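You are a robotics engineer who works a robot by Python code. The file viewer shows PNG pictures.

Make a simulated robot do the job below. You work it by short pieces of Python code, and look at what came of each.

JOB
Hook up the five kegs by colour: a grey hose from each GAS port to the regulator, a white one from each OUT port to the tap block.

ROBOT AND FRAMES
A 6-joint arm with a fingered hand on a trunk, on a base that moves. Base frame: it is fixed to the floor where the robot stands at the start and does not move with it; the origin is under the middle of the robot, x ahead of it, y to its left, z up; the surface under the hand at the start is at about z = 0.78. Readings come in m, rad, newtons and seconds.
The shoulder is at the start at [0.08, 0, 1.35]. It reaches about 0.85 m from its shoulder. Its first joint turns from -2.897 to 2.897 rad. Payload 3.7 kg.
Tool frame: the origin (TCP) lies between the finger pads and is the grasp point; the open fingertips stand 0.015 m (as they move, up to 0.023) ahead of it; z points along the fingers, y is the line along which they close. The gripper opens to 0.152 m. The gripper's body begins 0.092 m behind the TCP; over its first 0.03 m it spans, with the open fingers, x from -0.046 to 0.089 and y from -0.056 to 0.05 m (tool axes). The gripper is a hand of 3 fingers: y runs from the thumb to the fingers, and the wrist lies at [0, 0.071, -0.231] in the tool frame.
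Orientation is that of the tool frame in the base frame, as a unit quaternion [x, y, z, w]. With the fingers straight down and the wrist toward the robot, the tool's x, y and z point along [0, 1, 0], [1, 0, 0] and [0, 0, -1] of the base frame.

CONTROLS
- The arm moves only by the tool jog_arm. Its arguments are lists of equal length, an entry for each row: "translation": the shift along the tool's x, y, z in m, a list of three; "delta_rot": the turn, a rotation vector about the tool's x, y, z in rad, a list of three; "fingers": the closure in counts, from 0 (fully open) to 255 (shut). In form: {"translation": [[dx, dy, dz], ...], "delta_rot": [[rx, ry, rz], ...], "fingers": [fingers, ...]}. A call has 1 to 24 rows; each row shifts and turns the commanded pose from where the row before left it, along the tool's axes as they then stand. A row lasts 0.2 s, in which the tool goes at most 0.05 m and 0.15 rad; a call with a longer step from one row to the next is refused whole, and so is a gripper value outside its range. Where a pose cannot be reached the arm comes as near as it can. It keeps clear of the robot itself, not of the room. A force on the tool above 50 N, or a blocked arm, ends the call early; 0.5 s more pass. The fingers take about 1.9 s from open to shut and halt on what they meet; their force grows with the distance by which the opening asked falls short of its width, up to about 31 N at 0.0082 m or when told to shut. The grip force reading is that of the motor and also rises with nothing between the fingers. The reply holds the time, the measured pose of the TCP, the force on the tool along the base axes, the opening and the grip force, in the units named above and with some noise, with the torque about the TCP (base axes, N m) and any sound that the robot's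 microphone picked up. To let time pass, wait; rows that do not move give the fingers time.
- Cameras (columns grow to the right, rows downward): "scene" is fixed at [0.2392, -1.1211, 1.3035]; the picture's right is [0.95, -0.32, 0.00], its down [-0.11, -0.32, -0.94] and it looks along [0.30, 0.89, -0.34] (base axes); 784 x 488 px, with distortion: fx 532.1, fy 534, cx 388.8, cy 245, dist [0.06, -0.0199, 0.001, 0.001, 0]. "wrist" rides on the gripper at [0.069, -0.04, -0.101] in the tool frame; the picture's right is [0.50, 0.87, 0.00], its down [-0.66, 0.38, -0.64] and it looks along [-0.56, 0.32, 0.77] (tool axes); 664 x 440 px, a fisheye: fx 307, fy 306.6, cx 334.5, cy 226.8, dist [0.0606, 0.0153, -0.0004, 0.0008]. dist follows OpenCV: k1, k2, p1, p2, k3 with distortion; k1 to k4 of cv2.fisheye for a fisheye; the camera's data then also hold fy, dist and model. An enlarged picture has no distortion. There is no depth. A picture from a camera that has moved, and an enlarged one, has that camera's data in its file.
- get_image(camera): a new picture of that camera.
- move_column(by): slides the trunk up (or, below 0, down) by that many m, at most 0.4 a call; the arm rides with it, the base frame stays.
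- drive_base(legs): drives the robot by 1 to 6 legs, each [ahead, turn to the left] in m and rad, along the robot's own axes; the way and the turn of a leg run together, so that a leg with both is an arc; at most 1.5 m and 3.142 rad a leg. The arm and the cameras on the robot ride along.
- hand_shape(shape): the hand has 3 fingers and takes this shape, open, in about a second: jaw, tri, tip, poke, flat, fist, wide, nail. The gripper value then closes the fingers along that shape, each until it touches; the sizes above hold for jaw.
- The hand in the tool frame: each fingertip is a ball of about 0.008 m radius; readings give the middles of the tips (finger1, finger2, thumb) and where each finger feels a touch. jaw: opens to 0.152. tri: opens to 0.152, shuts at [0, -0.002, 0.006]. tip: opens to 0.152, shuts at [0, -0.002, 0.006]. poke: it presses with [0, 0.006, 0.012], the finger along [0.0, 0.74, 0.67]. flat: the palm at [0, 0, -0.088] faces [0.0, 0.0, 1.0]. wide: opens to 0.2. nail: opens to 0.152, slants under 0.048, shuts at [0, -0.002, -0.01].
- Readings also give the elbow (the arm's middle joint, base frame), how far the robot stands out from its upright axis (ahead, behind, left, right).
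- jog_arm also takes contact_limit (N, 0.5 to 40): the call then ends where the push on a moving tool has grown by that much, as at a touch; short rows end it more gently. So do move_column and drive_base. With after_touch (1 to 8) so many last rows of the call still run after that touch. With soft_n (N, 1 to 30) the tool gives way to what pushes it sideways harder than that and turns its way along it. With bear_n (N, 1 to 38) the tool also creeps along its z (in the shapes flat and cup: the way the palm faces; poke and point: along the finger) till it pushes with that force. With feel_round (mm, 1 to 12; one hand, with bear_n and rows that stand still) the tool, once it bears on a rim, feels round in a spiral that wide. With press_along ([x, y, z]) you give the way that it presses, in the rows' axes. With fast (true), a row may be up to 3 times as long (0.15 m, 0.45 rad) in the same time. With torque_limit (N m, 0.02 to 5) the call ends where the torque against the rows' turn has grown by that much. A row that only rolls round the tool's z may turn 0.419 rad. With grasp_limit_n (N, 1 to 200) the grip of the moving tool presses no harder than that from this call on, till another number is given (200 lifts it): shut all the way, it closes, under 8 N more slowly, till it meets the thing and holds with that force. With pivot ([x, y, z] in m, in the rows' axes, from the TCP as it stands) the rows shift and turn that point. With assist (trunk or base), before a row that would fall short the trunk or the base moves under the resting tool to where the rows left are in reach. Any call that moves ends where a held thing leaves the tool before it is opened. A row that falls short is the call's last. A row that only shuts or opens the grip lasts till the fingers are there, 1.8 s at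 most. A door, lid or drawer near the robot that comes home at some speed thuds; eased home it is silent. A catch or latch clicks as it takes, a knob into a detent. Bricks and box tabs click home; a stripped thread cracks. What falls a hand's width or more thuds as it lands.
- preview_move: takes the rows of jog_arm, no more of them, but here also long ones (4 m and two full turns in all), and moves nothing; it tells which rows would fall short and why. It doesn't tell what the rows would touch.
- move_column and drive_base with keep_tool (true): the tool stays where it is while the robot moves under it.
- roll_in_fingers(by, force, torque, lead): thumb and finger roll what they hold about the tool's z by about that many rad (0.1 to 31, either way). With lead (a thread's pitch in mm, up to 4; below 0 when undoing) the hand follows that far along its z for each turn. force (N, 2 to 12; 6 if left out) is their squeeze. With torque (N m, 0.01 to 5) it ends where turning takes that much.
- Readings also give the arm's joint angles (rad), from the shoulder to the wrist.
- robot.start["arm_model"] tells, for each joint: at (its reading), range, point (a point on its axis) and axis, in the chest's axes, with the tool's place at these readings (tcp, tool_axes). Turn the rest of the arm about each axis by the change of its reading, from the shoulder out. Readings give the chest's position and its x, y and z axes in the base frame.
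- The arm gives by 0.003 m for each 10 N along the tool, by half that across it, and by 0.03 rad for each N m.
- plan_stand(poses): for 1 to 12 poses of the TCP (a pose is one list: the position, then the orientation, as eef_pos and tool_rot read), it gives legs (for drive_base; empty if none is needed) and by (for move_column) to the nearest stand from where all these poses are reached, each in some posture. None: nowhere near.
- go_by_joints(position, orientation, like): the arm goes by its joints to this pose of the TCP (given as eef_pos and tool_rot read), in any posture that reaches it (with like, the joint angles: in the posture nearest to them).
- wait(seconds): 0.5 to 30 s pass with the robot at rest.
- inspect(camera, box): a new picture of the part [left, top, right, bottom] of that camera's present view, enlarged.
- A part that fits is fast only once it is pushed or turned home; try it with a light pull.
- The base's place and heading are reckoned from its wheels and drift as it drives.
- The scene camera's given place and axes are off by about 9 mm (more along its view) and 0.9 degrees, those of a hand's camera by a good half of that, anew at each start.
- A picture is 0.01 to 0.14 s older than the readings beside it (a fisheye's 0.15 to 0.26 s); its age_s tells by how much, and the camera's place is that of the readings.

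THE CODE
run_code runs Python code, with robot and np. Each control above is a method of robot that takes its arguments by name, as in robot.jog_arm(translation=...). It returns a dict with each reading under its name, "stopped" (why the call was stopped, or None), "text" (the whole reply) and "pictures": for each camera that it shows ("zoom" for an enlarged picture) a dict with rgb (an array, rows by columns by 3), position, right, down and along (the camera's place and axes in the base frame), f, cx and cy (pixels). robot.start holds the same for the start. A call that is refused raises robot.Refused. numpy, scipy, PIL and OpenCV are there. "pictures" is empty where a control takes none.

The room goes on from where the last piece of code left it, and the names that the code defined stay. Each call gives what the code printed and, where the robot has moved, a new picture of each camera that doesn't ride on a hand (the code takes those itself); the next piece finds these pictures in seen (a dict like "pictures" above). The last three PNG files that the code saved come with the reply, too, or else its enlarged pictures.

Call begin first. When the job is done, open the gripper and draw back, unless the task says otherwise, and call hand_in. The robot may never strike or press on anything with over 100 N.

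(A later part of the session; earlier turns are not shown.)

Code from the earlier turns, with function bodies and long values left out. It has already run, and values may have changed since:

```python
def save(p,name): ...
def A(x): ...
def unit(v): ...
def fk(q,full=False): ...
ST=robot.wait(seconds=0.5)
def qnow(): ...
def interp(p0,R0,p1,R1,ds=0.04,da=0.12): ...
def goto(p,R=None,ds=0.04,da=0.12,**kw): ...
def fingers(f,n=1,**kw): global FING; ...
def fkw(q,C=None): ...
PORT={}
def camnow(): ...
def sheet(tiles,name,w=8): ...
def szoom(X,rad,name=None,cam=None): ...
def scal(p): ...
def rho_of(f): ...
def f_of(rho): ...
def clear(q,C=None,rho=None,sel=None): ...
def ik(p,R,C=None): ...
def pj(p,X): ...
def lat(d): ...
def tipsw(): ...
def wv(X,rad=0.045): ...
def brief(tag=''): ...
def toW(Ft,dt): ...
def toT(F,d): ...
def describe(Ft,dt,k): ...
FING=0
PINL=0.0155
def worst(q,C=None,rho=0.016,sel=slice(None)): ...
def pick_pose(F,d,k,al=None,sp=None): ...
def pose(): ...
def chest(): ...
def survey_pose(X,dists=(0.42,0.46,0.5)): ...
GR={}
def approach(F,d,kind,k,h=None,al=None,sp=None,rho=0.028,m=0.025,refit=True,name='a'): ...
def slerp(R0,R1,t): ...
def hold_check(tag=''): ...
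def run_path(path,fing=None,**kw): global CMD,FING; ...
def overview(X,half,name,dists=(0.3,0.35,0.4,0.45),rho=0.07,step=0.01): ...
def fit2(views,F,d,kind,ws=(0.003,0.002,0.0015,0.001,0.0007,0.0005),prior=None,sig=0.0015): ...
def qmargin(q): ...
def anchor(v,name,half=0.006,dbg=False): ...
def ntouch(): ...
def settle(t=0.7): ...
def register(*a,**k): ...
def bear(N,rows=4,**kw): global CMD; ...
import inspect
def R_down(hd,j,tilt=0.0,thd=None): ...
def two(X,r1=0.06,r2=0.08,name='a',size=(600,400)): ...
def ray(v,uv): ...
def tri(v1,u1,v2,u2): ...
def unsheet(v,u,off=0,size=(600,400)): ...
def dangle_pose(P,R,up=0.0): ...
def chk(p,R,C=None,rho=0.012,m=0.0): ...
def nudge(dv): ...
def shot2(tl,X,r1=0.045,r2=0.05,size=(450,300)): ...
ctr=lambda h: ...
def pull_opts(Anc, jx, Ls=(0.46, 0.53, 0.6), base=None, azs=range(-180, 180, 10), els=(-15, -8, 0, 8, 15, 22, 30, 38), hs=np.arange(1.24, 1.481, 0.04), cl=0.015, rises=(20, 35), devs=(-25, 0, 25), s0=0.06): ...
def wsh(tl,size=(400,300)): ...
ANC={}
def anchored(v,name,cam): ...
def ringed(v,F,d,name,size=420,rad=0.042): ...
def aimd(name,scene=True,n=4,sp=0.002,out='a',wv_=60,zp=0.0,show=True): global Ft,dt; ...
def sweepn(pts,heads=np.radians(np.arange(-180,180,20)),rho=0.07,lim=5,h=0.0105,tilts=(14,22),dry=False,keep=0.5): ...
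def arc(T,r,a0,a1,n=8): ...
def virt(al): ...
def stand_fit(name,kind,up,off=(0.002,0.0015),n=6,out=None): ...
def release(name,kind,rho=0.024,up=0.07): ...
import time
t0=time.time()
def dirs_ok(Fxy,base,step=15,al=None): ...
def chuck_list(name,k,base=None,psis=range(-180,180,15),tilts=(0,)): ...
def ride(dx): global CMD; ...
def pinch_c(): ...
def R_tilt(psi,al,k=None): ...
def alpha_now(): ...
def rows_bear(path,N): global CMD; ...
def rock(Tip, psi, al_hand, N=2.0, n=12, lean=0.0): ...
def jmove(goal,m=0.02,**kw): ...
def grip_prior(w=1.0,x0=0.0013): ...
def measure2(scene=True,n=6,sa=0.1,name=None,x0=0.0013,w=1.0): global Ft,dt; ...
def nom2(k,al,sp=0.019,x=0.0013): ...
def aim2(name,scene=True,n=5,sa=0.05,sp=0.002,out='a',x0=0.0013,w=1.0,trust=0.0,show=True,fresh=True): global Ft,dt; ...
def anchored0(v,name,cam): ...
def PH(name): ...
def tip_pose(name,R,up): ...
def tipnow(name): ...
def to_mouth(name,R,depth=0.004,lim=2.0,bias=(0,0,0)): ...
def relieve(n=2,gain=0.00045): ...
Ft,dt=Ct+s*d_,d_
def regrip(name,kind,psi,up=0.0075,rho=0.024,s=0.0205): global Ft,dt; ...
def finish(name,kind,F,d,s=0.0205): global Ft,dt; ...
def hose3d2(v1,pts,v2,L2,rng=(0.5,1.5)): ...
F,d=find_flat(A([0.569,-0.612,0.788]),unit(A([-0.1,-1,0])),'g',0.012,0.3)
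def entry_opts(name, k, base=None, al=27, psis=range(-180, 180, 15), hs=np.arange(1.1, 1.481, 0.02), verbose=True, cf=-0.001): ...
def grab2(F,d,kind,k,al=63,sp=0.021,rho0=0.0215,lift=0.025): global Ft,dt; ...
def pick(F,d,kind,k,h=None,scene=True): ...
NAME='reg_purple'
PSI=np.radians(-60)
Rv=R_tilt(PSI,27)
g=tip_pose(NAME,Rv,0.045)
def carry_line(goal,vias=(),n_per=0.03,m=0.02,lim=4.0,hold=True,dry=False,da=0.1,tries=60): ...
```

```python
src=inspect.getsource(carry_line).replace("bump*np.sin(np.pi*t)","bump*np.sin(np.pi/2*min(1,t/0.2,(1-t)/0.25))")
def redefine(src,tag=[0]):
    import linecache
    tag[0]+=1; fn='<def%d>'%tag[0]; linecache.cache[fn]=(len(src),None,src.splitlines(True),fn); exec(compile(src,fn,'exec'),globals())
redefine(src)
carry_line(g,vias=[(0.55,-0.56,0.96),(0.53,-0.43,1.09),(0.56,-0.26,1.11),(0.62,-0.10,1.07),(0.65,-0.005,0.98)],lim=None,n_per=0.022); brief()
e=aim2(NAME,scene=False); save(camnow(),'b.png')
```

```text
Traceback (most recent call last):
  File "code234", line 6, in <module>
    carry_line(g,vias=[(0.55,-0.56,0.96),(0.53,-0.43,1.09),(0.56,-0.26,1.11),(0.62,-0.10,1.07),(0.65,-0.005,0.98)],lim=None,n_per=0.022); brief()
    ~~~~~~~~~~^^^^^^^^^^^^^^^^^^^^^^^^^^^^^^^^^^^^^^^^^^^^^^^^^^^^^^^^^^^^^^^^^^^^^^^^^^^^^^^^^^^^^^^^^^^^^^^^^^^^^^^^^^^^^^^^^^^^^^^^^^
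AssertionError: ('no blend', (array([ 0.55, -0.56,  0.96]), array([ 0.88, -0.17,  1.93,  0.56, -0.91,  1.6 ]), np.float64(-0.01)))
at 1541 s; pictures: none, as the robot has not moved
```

```python
def solve123(q,pl):
    q=q.copy()
    for it in range(15):
        pp,RR,ps,ax=fk(q,True); e=pl-pp
        if np.linalg.norm(e)<3e-4: return q
        J=np.cross(ax[:3],pp-ps[:3]).T; dq=J.T@np.linalg.solve(J@J.T+1e-5*np.eye(3),e); q[:3]+=dq*min(1,0.3/np.abs(dq).max())
    return None
def carry_line(goal,vias=(),n_per=0.025,m=0.02,lim=None,hold=True,dry=False,da=0.1,C=None):
    p0,R0=pose(); q0=qnow(); q1=ik(*goal); assert q1 is not None and qmargin(q1)>-0.02,('goal',q1)
    P=A([p0]+[A(v) for v in vias]+[goal[0]]); L=np.r_[0,np.cumsum(np.linalg.norm(np.diff(P,axis=0),axis=1))]
    rho=max(0.016,rho_of(FING)); cp,cR=chest(); need=min(m,clear(q0,None,rho)-0.003,clear(q1,None,rho)-0.003); m0=min(0.04,qmargin(q0),qmargin(q1))-0.02
    N=int(max(L[-1]/0.045,np.abs(q1-q0)[3:].max()/0.22,3)); at=lambda t:A([np.interp(t*L[-1],L,P[:,i]) for i in range(3)])
    layer=[(0.0,q0,None,9,9)]; layers=[layer]
    for i in range(1,N+1):
        t=i/N; pl=cR.T@(at(t)-cp); qb=q0+(q1-q0)*t; new=[]
        if i==N: cand=[q1]
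        else:
            cand=[]; seed=min(layer,key=lambda s:s[0])[1].copy()
            for d4 in (0,-0.35,0.35,-0.7,0.7):
                for d5 in np.arange(-1.35,1.36,0.15):
                    w=qb[3:]+[d4,d5,0]
                    if w[1]<-1.93 or w[1]>-0.2 or min(np.abs(s[1][3:]-w).max() for s in layer)>0.47: continue
                    s0=min(layer,key=lambda s:np.abs(s[1][3:]-w).sum())[1].copy(); s0[3:]=w; q=solve123(s0,pl)
                    if q is not None and qmargin(q)>m0 and q[2]>0.5: cand.append(q)
        for q in cand:
            c=clear(q,None,rho)
            if c<need: continue
            mg=qmargin(q); pen=3*max(0,0.15-mg)**2+300*max(0,0.05-c)**2+0.01*((q[3:]-qb[3:])**2).sum()
            o=[(s[0]+((q-s[1])**2).sum()+pen,j) for j,s in enumerate(layer) if np.abs(q-s[1]).max()<0.55]
            if o: cst,j=min(o); new.append((cst,q,j,min(c,layer[j][3]),min(mg,layer[j][4])))
        assert new,('no route at',at(t).round(3),i,N); layer=new; layers.append(layer)
    qs=[]; s=layer[0]
    for l in layers[-2::-1]: qs.append(s[1]); s=l[s[2]]
    qs=A([q0]+qs[::-1]); print('carry: clearance %.3f margin %.2f'%layer[0][3:5],N,'q5',qs[:,4].round(1).tolist()[::2])
    if dry: return qs
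    fine=[]; cur=pose()
    for i in range(N):
        k=int(np.ceil(max(np.linalg.norm(at((i+1)/N)-at(i/N))/n_per,np.abs(qs[i+1]-qs[i]).max()/da)))
        for j in range(1,k+1):
            w=goal if (i==N-1 and j==k) else fkw(qs[i]+(qs[i+1]-qs[i])*j/k); fine+=interp(*cur,*w,0.045,0.13); cur=w
    r=run_path(fine,**({} if lim is None else dict(contact_limit=lim))); assert not r['stopped'],r['stopped']
    if hold: hold_check()
    if np.abs(qnow()-q1).max()>0.12: print('q mismatch',qnow(),q1)
t0=time.time(); carry_line(g,vias=[(0.55,-0.56,0.96),(0.54,-0.43,1.09),(0.56,-0.26,1.10),(0.62,-0.10,1.06),(0.65,-0.005,0.98)]); print(time.time()-t0); brief()
e=aim2(NAME,scene=False); save(camnow(),'b.png')
```

```text
Traceback (most recent call last):
  File "code235", line 44, in <module>
    t0=time.time(); carry_line(g,vias=[(0.55,-0.56,0.96),(0.54,-0.43,1.09),(0.56,-0.26,1.10),(0.62,-0.10,1.06),(0.65,-0.005,0.98)]); print(time.time()-t0); brief()
                    ~~~~~~~~~~^^^^^^^^^^^^^^^^^^^^^^^^^^^^^^^^^^^^^^^^^^^^^^^^^^^^^^^^^^^^^^^^^^^^^^^^^^^^^^^^^^^^^^^^^^^^^^^^^^^^^
  File "code235", line 31, in carry_line
    assert new,('no route at',at(t).round(3),i,N); layer=new; layers.append(layer)
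           ^^^
AssertionError: ('no route at', array([ 0.553, -0.319,  1.097]), 10, 20)
at 1541 s; pictures: none, as the robot has not moved
```

```python
for xo in (0.59,0.61,0.63):
    vias=[(0.56,-0.56,0.96),(xo-0.02,-0.45,1.09),(xo,-0.28,1.11),(0.63,-0.10,1.06),(0.65,-0.005,0.98)]
    try: carry_line(g,vias=vias,dry=True); break
    except AssertionError as ex: print(xo,ex); vias=None
assert vias
carry_line(g,vias=vias); brief()
e=aim2(NAME,scene=False); save(camnow(),'b.png')
```

```text
carry: clearance 0.026 margin 0.05 20 q5 [-0.9, -1.2, -1.5, -1.8, -1.9, -1.9, -1.8, -1.6, -1.3, -1.2, -1.1]
carry: clearance 0.026 margin 0.05 20 q5 [-0.9, -1.2, -1.5, -1.8, -1.9, -1.9, -1.8, -1.6, -1.3, -1.2, -1.1]
 F [1.0, -1.1, -0.6] open 0.0148 grip 7.5 rho [14.8 15.1 15.7] tz [ -9.6 -10.4 -10. ] h [115.9 126.7 126.4] touch [[8, 6, -2], [-10, 2, -7], [-3, -10, -9]]
  anchors {'w': [1.4, 0.8]}
  fit 60 tip [645.6   6.5 877.4] [ 0.2833 -0.4498 -0.847 ] [(60, 71, 192)] []
  fit 58 tip [645.8   6.4 877.5] [ 0.2895 -0.4536 -0.8429] [(58, 73, 192)] []
alpha 59.1 side -0.9  sp 17.0  axis offset from pinch (u,v,z) mm [-1.4 -1.3  2.3]
  tip-port [ 1.   0.8 46.9] tilt 32.1
at 1553 s; pictures: scene, a.png, b.png
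```

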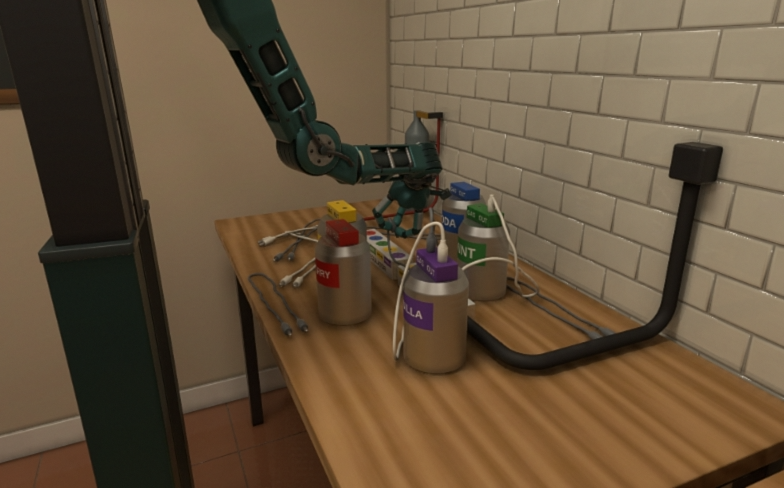

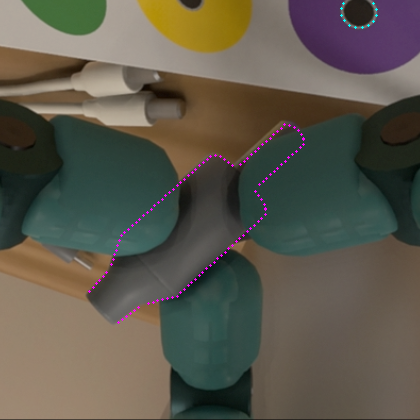

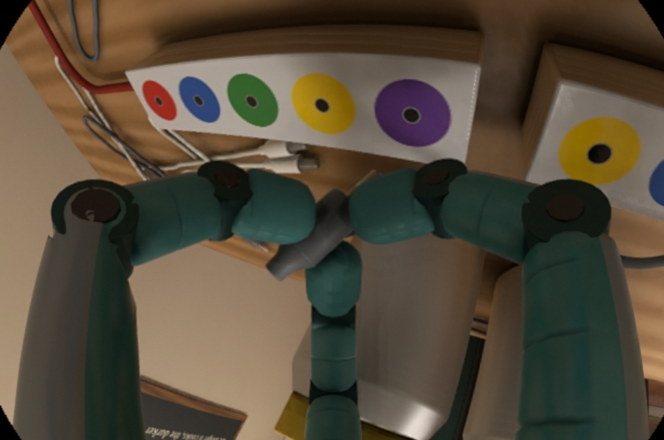

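```python
brief(); Rv=R_tilt(PSI,30); g=tip_pose(NAME,Rv,-0.003); print(worst(ik(*g),None,0.015))
g=tip_pose(NAME,Rv,0.010); goto(*g,ds=0.005,contact_limit=3); e=aim2(NAME,scene=False,out='b',trust=0.5)
to_mouth(NAME,Rv); two(PORT[NAME]+[0,0,0.012],0.03,0.04);
```

```text
F [-0.14, -0.43, -0.12] open 0.0148 grip 7.5 rho [14.8 15.1 15.7] tz [ -9.6 -10.4 -10. ] h [115.7 126.5 126.2] touch [[8, 6, -4], [-10, 1, -8], [-3, -11, -9]]
(2, 3, 0.0002)
  anchors {'w': [-1.6, 0.6]}
  fit 69 tip [646.4   5.5 840.8] [ 0.2348 -0.4004 -0.8858] [(69, 85, 193)] []
  fit 68 tip [646.4   5.5 840.9] [ 0.2356 -0.4007 -0.8854] [(68, 84, 192)] []
alpha 57.7 side -0.2  sp 16.4  axis offset from pinch (u,v,z) mm [-0.9  0.1  1.3]
  tip-port [ 1.9 -0.3 10.3] tilt 27.7
above [-0.5  1.2  3.9]
STOP: stopped in row 3: the force on the tool changed by as much as was asked; the commanded pos
mouth [-0.4  2.3  3.3]
 F [-0.17, -0.6, -0.11] open 0.0131 grip 8.0 rho [14.6 15.1 16.3] tz [-11.3 -10.4  -8.6] h [72.7 83.  81.9] touch [[8, 4, -4], [-10, 2, -7], [-3, -12, -8]]
at 1561 s; pictures: scene, b.png, a.png
```

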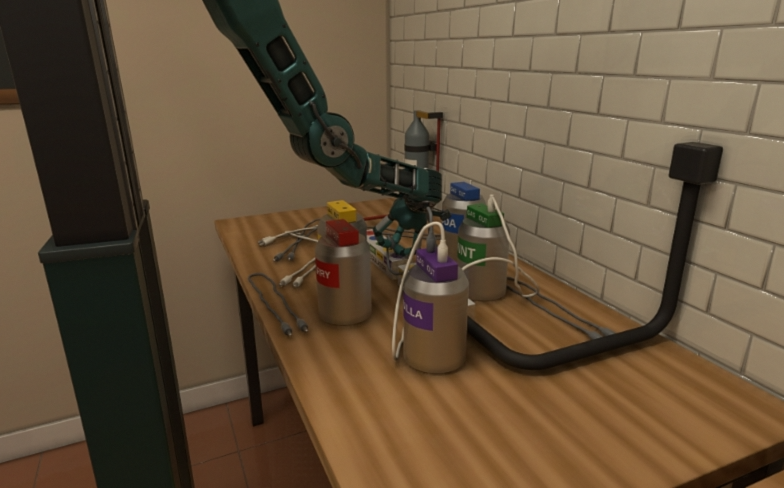

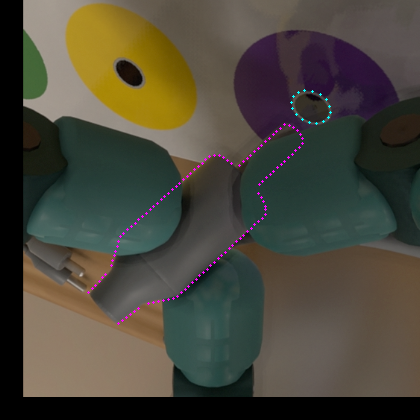

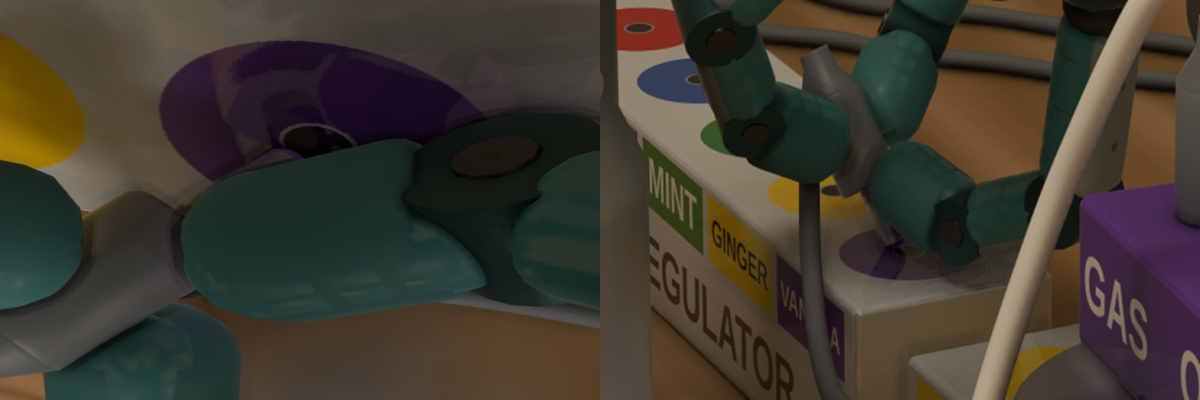

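```python
nudge([0,0,0.004]); Rv=R_tilt(PSI,23.5); g=tip_pose(NAME,Rv,0.008); goto(*g,ds=0.004,da=0.05)
e=aim2(NAME,scene=True,out='b',trust=0.3); brief()
```

```text
anchors {'w': [0.2, 0.8]}
  fit 113 tip [643.2   6.  838.8] [ 0.2874 -0.5061 -0.8132] [(64, 80, 194), (66, 80, 191)] [[-2.5, 1.5]]
  fit 85 tip [643.4   5.9 839. ] [ 0.2873 -0.5054 -0.8137] [(59, 79, 192), (32, 37, 192)] [[1.4, 1.1]]
alpha 58.9 side 0.3  sp 16.0  axis offset from pinch (u,v,z) mm [-1.5 -0.9  2.4]
  tip-port [-1.4  0.2  8.4] tilt 35.6
 F [-0.04, -0.03, -0.23] open 0.0134 grip 7.7 rho [14.6 15.1 16.3] tz [-11.3 -10.4  -8.6] h [78.9 86.8 85.4] touch [[8, 4, -3], [-10, 2, -7], [-2, -11, -8]]
at 1563 s; pictures: scene, b.png
```

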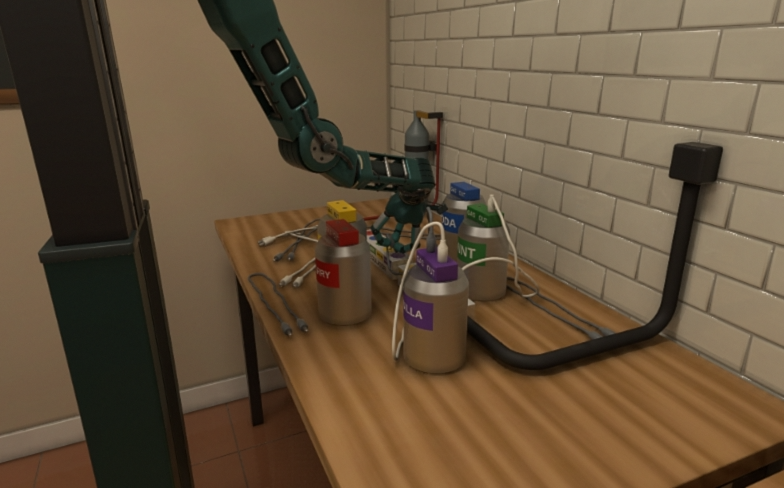

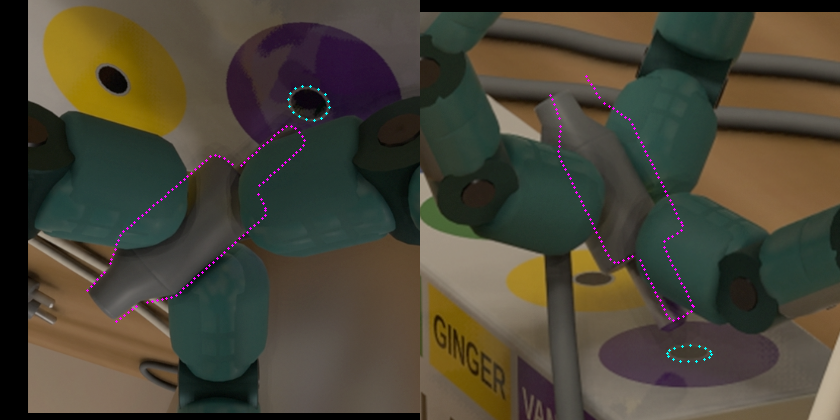

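```python
def multifit2(VS,F,d,kind,n=5,sp=0.002,sa=0.05,prior=None):
    rg=np.random.default_rng(0); out=[]
    for i in range(n):
        d0=unit(d+(rg.normal(size=3)*sa if i else 0)); F0=F+(rg.normal(size=3)*sp*0.6 if i else 0)+0.021*(d0-d)
        try: F1,d1,info,vs,sh=fit2(VS,F0,d0,kind,prior=prior)
        except Exception as e: print('fit fail',e); continue
        out.append((sum(a[0] for a in info)-0.7*((sh*1000)**2).sum(),F1,d1,info,vs,sh))
    out.sort(key=lambda o:-o[0]); return out[0]
def aim3(name,scene=True,n=6,sa=0.04,sp=0.0025,out='a',x0=0.0015,w=1.0,trust=0.3,show=True):
    # plug in the hand from the wrist view and the grip; the hole in the hand's frame from the wrist ray and, if seen, the scene ray
    global Ft,dt
    settle(0.6); F,d=toW(Ft,dt); P=PORT[name]; mid=(F+P)/2+[0,0,0.008]; rad=0.035+0.5*np.linalg.norm(F-P)
    vs=[wv(mid,rad)]+([scal(szoom(mid,rad))] if scene else [])
    aw=anchor(vs[0],name); fresh=aw is not None and aw['_anch'][2]>0.42; hw=pj(aw,P[None])[0] if fresh else pj(vs[0],PH(name)[None])[0]
    gp=grip_prior(w,x0); p,R=pose(); d0=d.copy(); pr=lambda F,d:np.r_[gp(R.T@(F-p),R.T@d),(d-d0)*12*trust]
    sc,F,d,info,v2,sh=multifit2(vs,F,d,GR['kind'],n,sp,sa,pr); Ft,dt=toT(F,d); describe(Ft,dt,GR['k'])
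    o,r=ray(vs[0],hw); H=o+r*(PH(name)[2]-o[2])/r[2]; msg=''
    if scene and info[1][0]>=40:
        hs=pj(anchored(vs[1],name,'s'),P[None])[0]; H2,gap=tri(vs[0],hw,v2[1],hs); msg='tri gap %.1f'%(gap*1000)
        if gap<0.0025 and abs(H2[2]-P[2])<0.004: H=H2
        else: msg+=' (rejected %s)'%np.round((H2-P)*1000,1)
    ANC[name,'w']=H-P; e=F+PINL*d-H
    print('  ',info,np.round(sh*1000,1).tolist(),'fresh' if fresh else 'old',msg,'hole',np.round((H-P)*1000,1),'tip-hole',np.round(e*1000,1),'tilt %.1f'%np.degrees(np.arccos(-d[2])))
    if show:
        P0=PORT[name]; PORT[name]=H; sheet([ringed(v,F,d,name) for v in v2],out+'.png',len(v2)); PORT[name]=P0
    return e
e=aim3(NAME)
```

```text
alpha 60.7 side -0.6  sp 16.0  axis offset from pinch (u,v,z) mm [-1.5 -0.7  2.7]
   [(76, 79, 192), (77, 84, 190)] [[-2.5, 2.5]] fresh tri gap 0.6 hole [2.6 0.3 2.4] tip-hole [-3.   0.3  6.3] tilt 37.3
at 1564 s; pictures: scene, a.png
```

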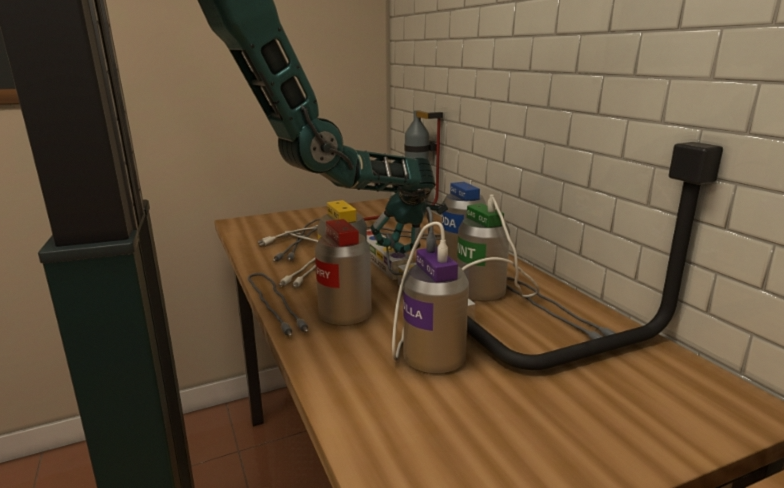

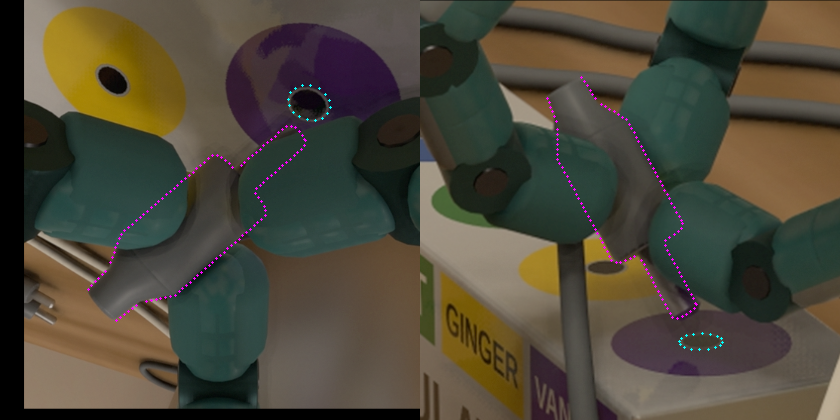

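```python
Rv=R_tilt(PSI,27); g=tip_pose(NAME,Rv,0.005); goto(*g,ds=0.004,da=0.05); e=aim3(NAME,show=False)
to_mouth(NAME,Rv); two(PORT[NAME]+[0,0,0.012],0.03,0.035);
```

```text
alpha 60.9 side -0.6  sp 16.0  axis offset from pinch (u,v,z) mm [-0.7  0.8  1.2]
   [(80, 83, 192), (72, 88, 192)] [[-3.1, 2.1]] old tri gap 0.9 hole [2.9 0.1 2.2] tip-hole [-0.2 -1.6  5.6] tilt 34.1
above [-1.3 -0.7  2.5]
STOP: stopped in row 4: the force on the tool changed by as much as was asked; the commanded pos
mouth [-1.6 -0.7  0.5]
 F [-0.12, -0.36, 0.71] open 0.0132 grip 8.1 rho [14.6 15.1 16.3] tz [-11.3 -10.4  -8.6] h [71.6 80.9 79.6] touch [[8, 4, -5], [-10, 2, -7], [-3, -11, -8]]
at 1570 s; pictures: scene, a.png
```

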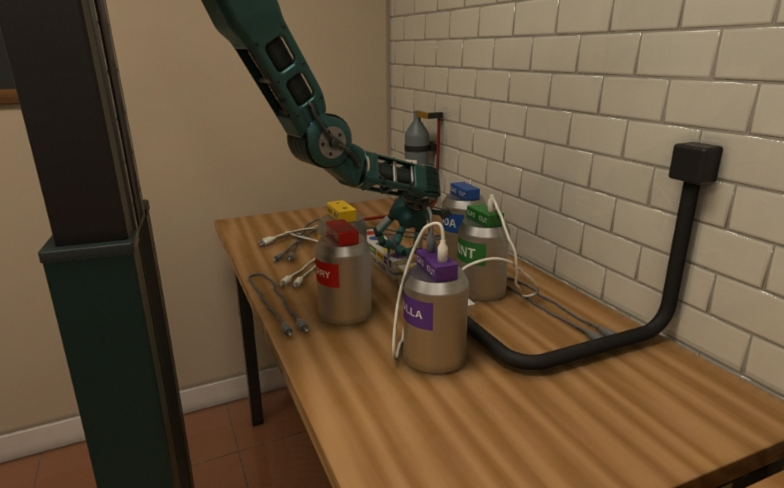

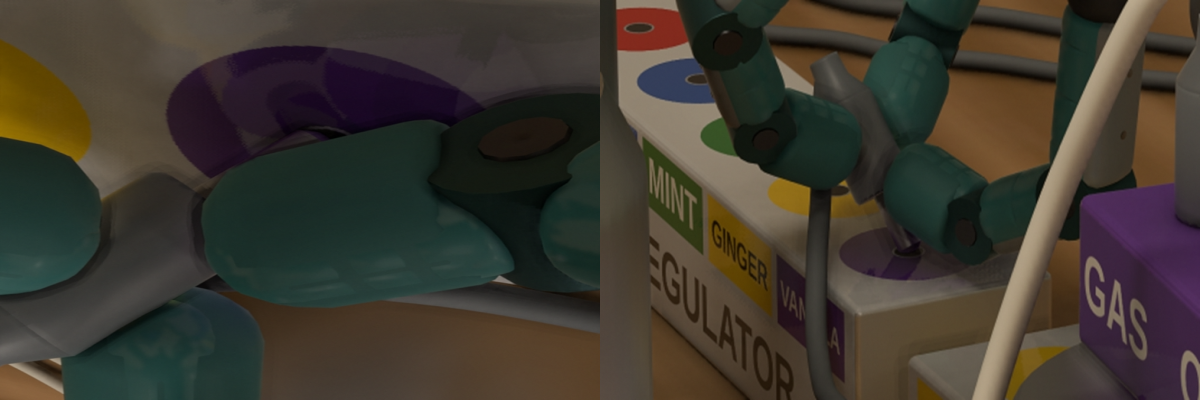

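```python
def about_tip(psi,al,N=2.0,n=6,shift=(0,0,0)):
    p,R=pose(); Tt=Ft+PINL*dt; T=p+R@Tt; R1=R_tilt(psi,al); path=[]
    for t in np.linspace(0,1,n+1)[1:]: Rt=slerp(R,R1,t); path.append((T+t*A(shift)-Rt@Tt,Rt))
    rows_bear(path,N); bear(N,4)
fingers(255,2,grasp_limit_n=6); about_tip(PSI,20,2.0,shift=(0.0005,0.0005,0)); brief(); print(tipnow(NAME))
two(PORT[NAME]+[0,0,0.008],0.03,0.025);
```

```text
F [-0.06, -0.53, 1.48] open 0.0133 grip 4.5 rho [14.6 15.5 16.3] tz [-11.3  -9.8  -8.6] h [70.9 77.1 76.2] touch [[8, 3, -5], [-11, 2, -6], [-4, -11, -8]]
[-0.7009 -0.5098 -0.5633]
at 1574 s; pictures: scene, a.png
```

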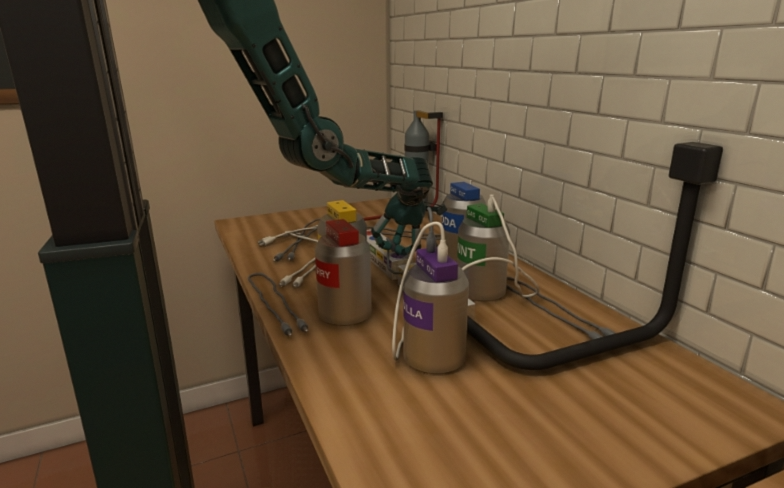

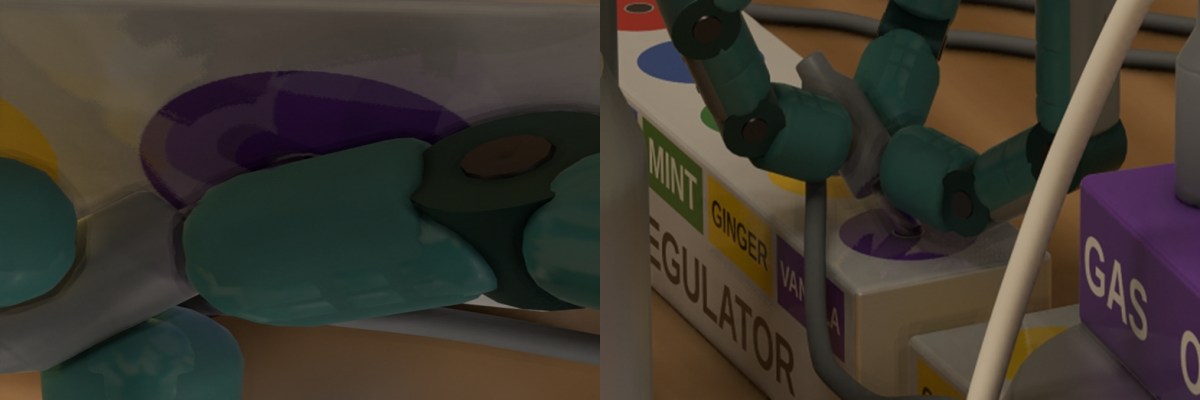

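```python
fingers(255,2,grasp_limit_n=5); F,d=toW(Ft,dt); Tip=F+PINL*d; hp=A([np.cos(PSI),np.sin(PSI),0]); Tip[:2]=(0.5*(Tip+PH(NAME))+0.001*hp)[:2]
d_,Ct,s=rock(Tip,PSI,21,N=3,n=10,lean=20); settle(0.5); brief(); Ft0,dt0=Ft.copy(),dt.copy()
Ft,dt=Ct+s*d_,d_; print(tipnow(NAME))
two(PORT[NAME]+[0,0,0.008],0.03,0.025);
```

```text
end q [-0.35  0.33  1.01  0.95 -0.96  2.14] 0.59
None {}
 F [-2.87, 2.69, 3.24] open 0.0138 grip 5.3 rho [ 9.8 15.7 15.8] tz [-13.  -10.5  -9.4] h [75.8 79.6 78.8] touch [None, [-9, 3, -5], [-4, -11, -8]]
[-0.7406  1.2109 -4.4185]
at 1577 s; pictures: scene, a.png
```

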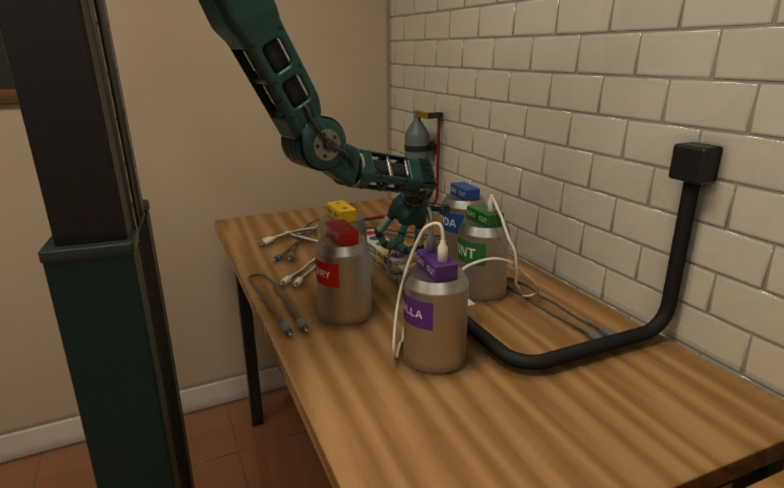

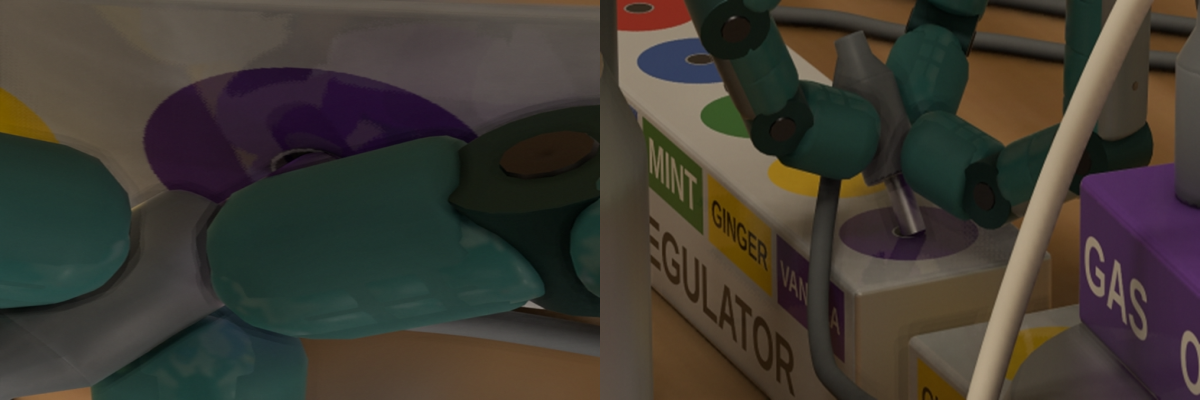

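```python
F,d=toW(Ft,dt); Tip[2]=(F+PINL*d)[2]
d_,Ct,s=rock(Tip,PSI,21,N=3,n=10,lean=-3); settle(0.5); brief(); Ft,dt=Ct+s*d_,d_; print(tipnow(NAME))
tl=[]; shot2(tl,PORT[NAME]+[0,0,0.012],0.03,0.03)
fingers(255,2,grasp_limit_n=9); z0=pose()[0][2]; relieve(1)
for N in (4,6):
    r=bear(N,6); print(N,round((z0-pose()[0][2])*1000,1),ST['mean force']); relieve(1)
brief(); shot2(tl,PORT[NAME]+[0,0,0.012],0.03,0.03); sheet(tl,'a.png',2)
```

```text
end q [-0.32  0.34  0.99  0.95 -0.99  2.11] 0.61
None {}
 F [-0.65, 0.89, 2.72] open 0.0139 grip 4.7 rho [ 9.8 15.6 15.8] tz [-13.  -10.   -9.4] h [78.2 81.7 81.3] touch [None, [-11, 1, -6], [-4, -11, -6]]
[ 2.1189 -2.8346 -3.8056]
4 -1.2 [-1.08, 0.5, 3.83]
6 4.9 [-0.62, 1.01, 3.15]
 F [-0.19, 0.36, 2.81] open 0.0107 grip 9.2 rho [ 5.6 16.  16. ] tz [-15.3  -9.4  -8.5] h [77.1 76.4 75.8] touch [None, [-11, 2, -4], [-5, -12, -5]]
at 1587 s; pictures: scene, a.png
```

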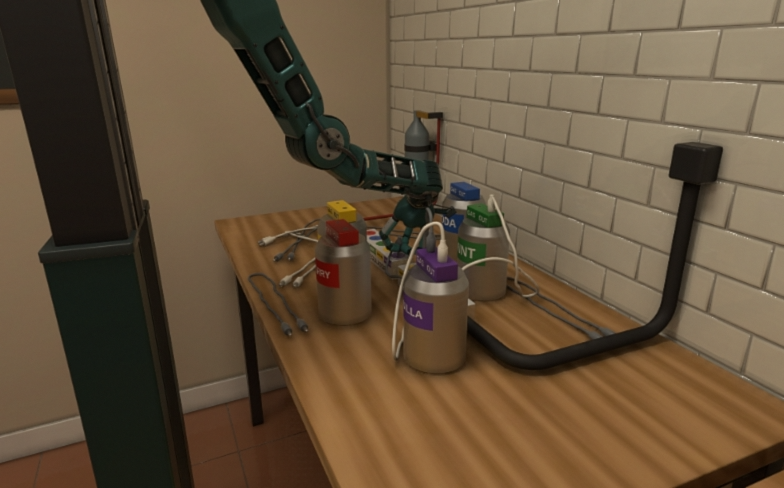

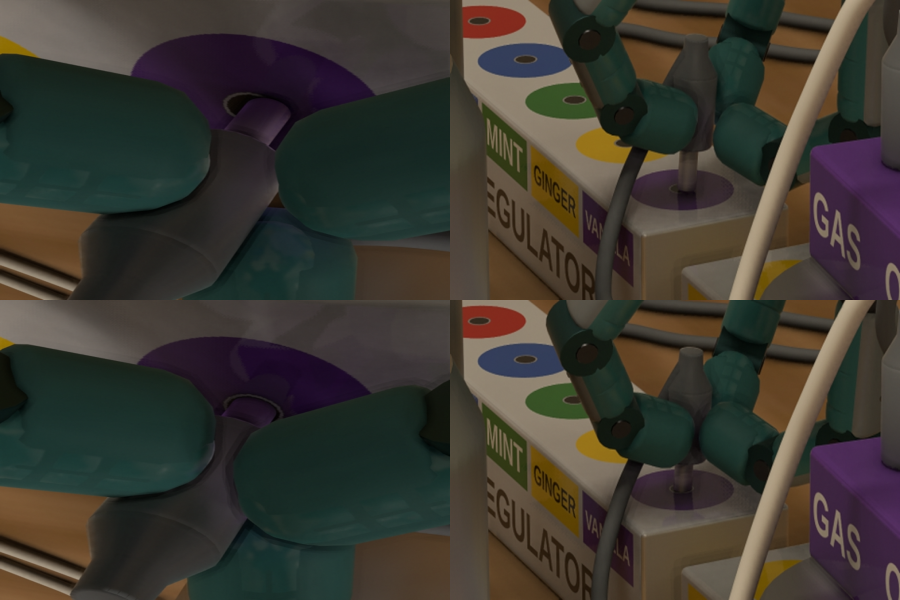

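```python
fingers(255,2,grasp_limit_n=13); z0=pose()[0][2]; tl=[]
for N in (6,8,9):
    r=bear(N,6); print(N,round((z0-pose()[0][2])*1000,1),ST['mean force']); relieve(1)
    if z0-pose()[0][2]>0.0042: break
brief(); shot2(tl,PORT[NAME]+[0,0,0.012],0.03,0.03); sheet(tl,'a.png',2)
```

```text
6 1.8 [-0.56, 0.58, 4.27]
8 4.1 [-0.9, 0.38, 5.64]
 F [-1.64, -0.19, 8.0] open 0.0098 grip 13.0 rho [ 2.6 16.  16. ] tz [-17.2  -9.4  -8.5] h [74.9 71.3 70.9] touch [[-5, -1, -10], [-11, 3, -2], [-5, -11, -4]]
at 1592 s; pictures: scene, a.png
```

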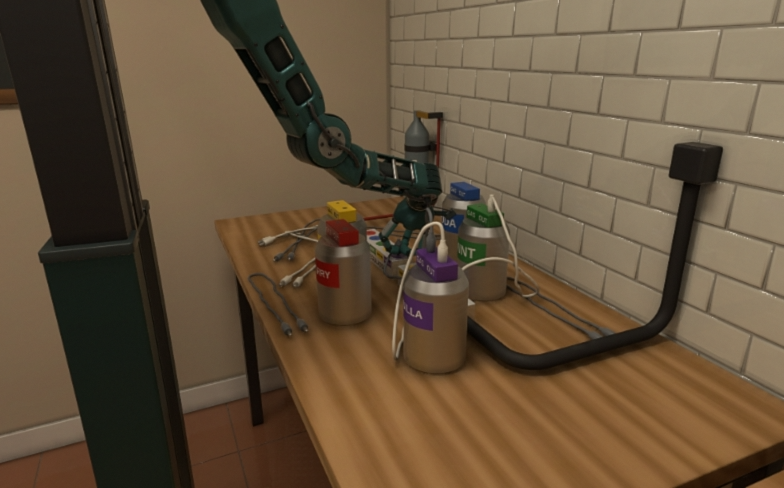

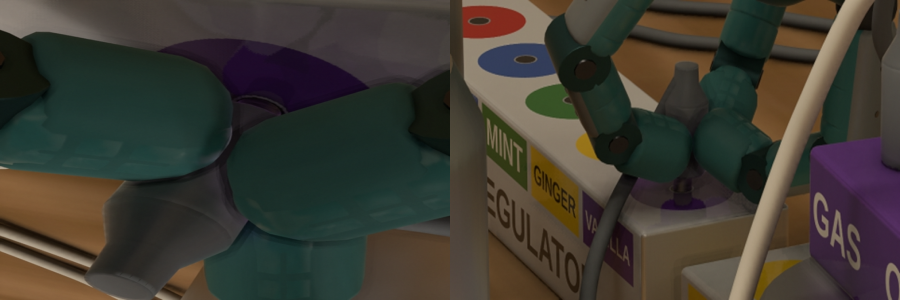

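```python
regrip(NAME,'g',PSI,up=0.005); F,d=stand_fit(NAME,'g',0.005+ANC[NAME,'w'][2],ANC[NAME,'w'][:2],out='b'); print((F-0.021*d-pose()[0])*1000)
```

```text
open F [0.77, -0.48, 0.58] open 0.0335 grip 0.1 rho [24.1 25.4 25.2] tz [ -9.3 -10.   -9.9] h [60.4 74.3 74.4] touch []
chuck pose (11, 14, 0.0158) 0.48
upright F [1.15, -0.92, 0.82] open 0.0324 grip 0.0 rho [24.1 24.8 23.5] tz [ -9.3 -10.1 -10. ] h [76.3 77.1 77. ] touch []
  fit 106 tip [645.6   6.1 822.3] [ 0.0274 -0.0451 -0.9986] [(106, 127, 141)] []
  fit 104 tip [645.6   6.1 822.3] [ 0.0258 -0.0441 -0.9987] [(104, 126, 141)] []
standing [0.7 1.  7.3] [ 0.027 -0.045 -0.999]
[-2.5161  2.9843 11.7321]
at 1597 s; pictures: scene, a.png, b.png
```

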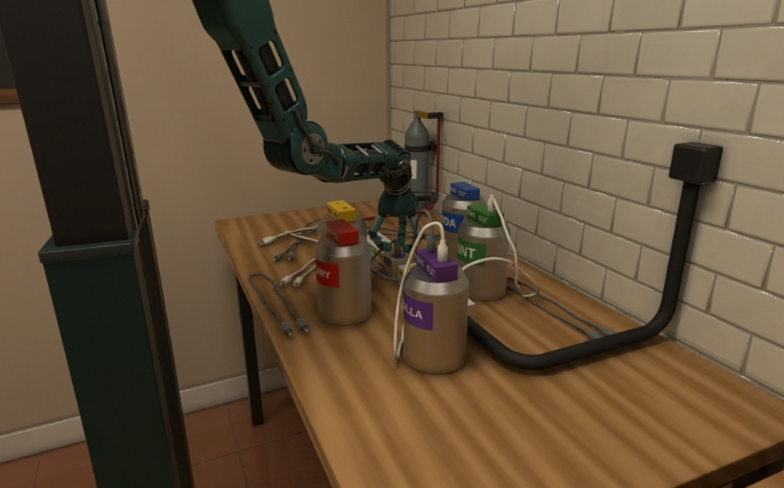

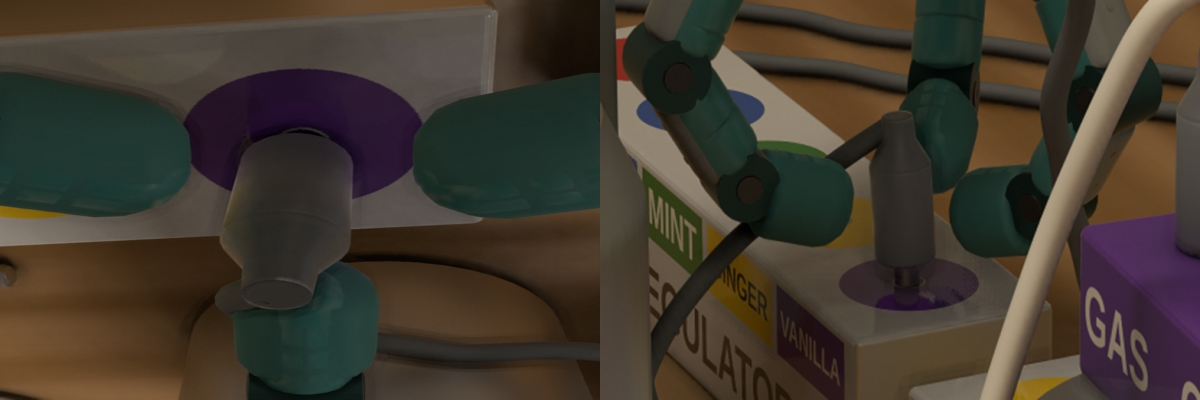

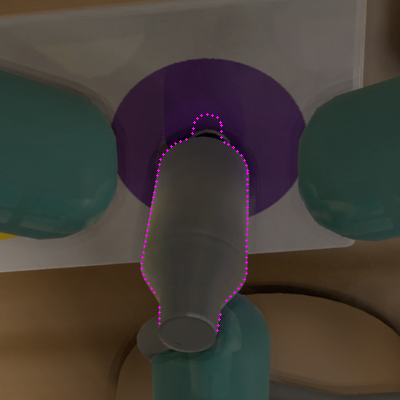

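```python
sn=finish(NAME,'g',F,d)
if sn: t=release(NAME,'g'); sheet([t],'a.png',1)
szoom(A([0.62,-0.15,0.92]),0.17,'b');
```

```text
chuck F [-1.23, -0.99, 0.15] open 0.0125 grip 4.1 rho [14.8 10.8 16.4] tz [-10.4 -10.4  -9.4] h [78.4 78.3 77.3] touch [[8, 2, -10], [-4, 3, -8], [2, -10, -11]]
chuck F [-1.54, -1.79, 0.27] open 0.0108 grip 13.5 rho [14.8 10.6 15.1] tz [-10.4  -9.8 -10.2] h [78.7 78.  78.4] touch [[8, 4, -7], [-3, 4, -6], [1, -10, -10]]
6N tip xy [1.1 0.6] depth 8.2 tilt 0.2 F [-3.47, -3.51, 5.14] grip 31.1 0.0098 []
12N tip xy [0.5 3.3] depth 9.2 tilt 0.3 F [-4.83, -4.53, 10.65] grip 31.3 0.0101 []
20N tip xy [-0.4  2.4] depth 15.7 tilt 0.6 F [-5.86, -5.23, 15.75] grip 31.1 0.0106 ['heard: snap']
    {'heard': 'snap'} None
pressed F [-5.86, -5.23, 15.75] open 0.0106 grip 31.1 rho [14.8 10.6 14.8] tz [-10.4  -9.8 -11.4] h [71.1 70.4 72.2] touch [[8, 5, -4], [-3, 4, -2], [2, -9, -7]]
eased tip xy [-0.8  2.3] depth 15.2 tilt 0.0 F [-4.65, -4.92, 6.12] grip 31.1 0.0099 []
SNAP
open F [-0.05, -0.88, -0.04] open 0.0335 grip 0.1 rho [24.3 25.5 26.2] tz [-10.9  -8.2  -9.9] h [71.9 69.2 70.9] touch []
up F [-0.3, 0.4, 0.1] open 0.0323 grip 0.0 rho [24.3 23.2 26.2] tz [-10.9  -9.9  -9.9] h [141.6 140.6 140.6] touch []
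at 1615 s; pictures: scene, a.png, b.png
```

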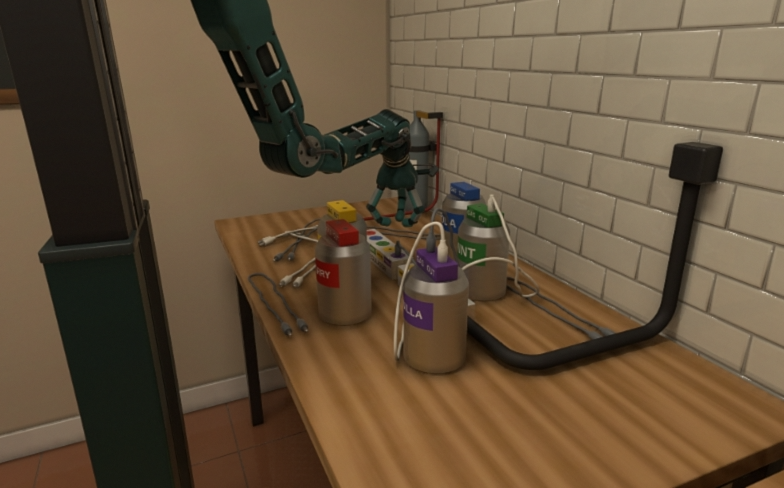

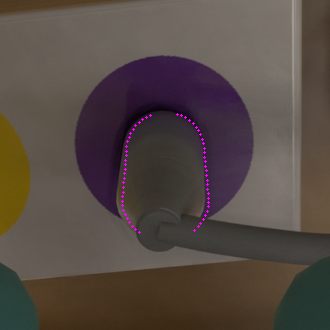

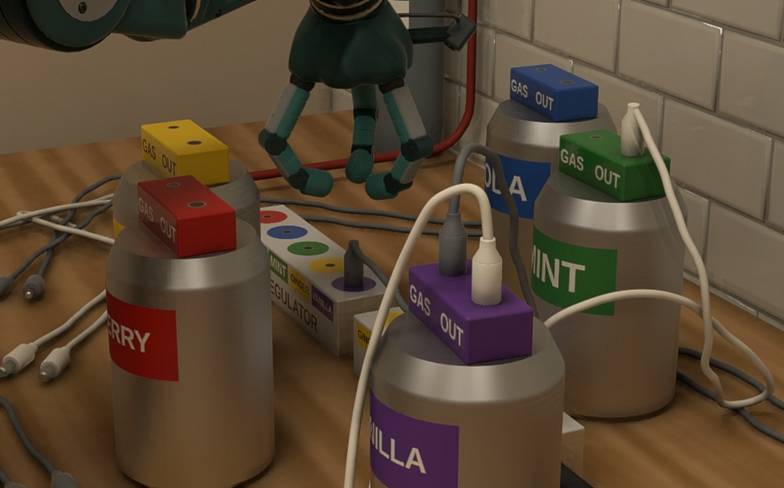

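```python
p,R=pose(); goto(p+[0,0,0.08],ds=0.02,contact_limit=4); fingers(f_of(0.07))
survey_pose([0.66,-0.17,0.83]); register(); save(camnow(),'b.png')
b=overview([0.85,-0.33],0.14,'a')
```

```text
register 14  shift mm [-2.  -0.8 -1.6] rot 0.0025 resid max 0.37
at 1627 s; pictures: scene, b.png, a.png
```

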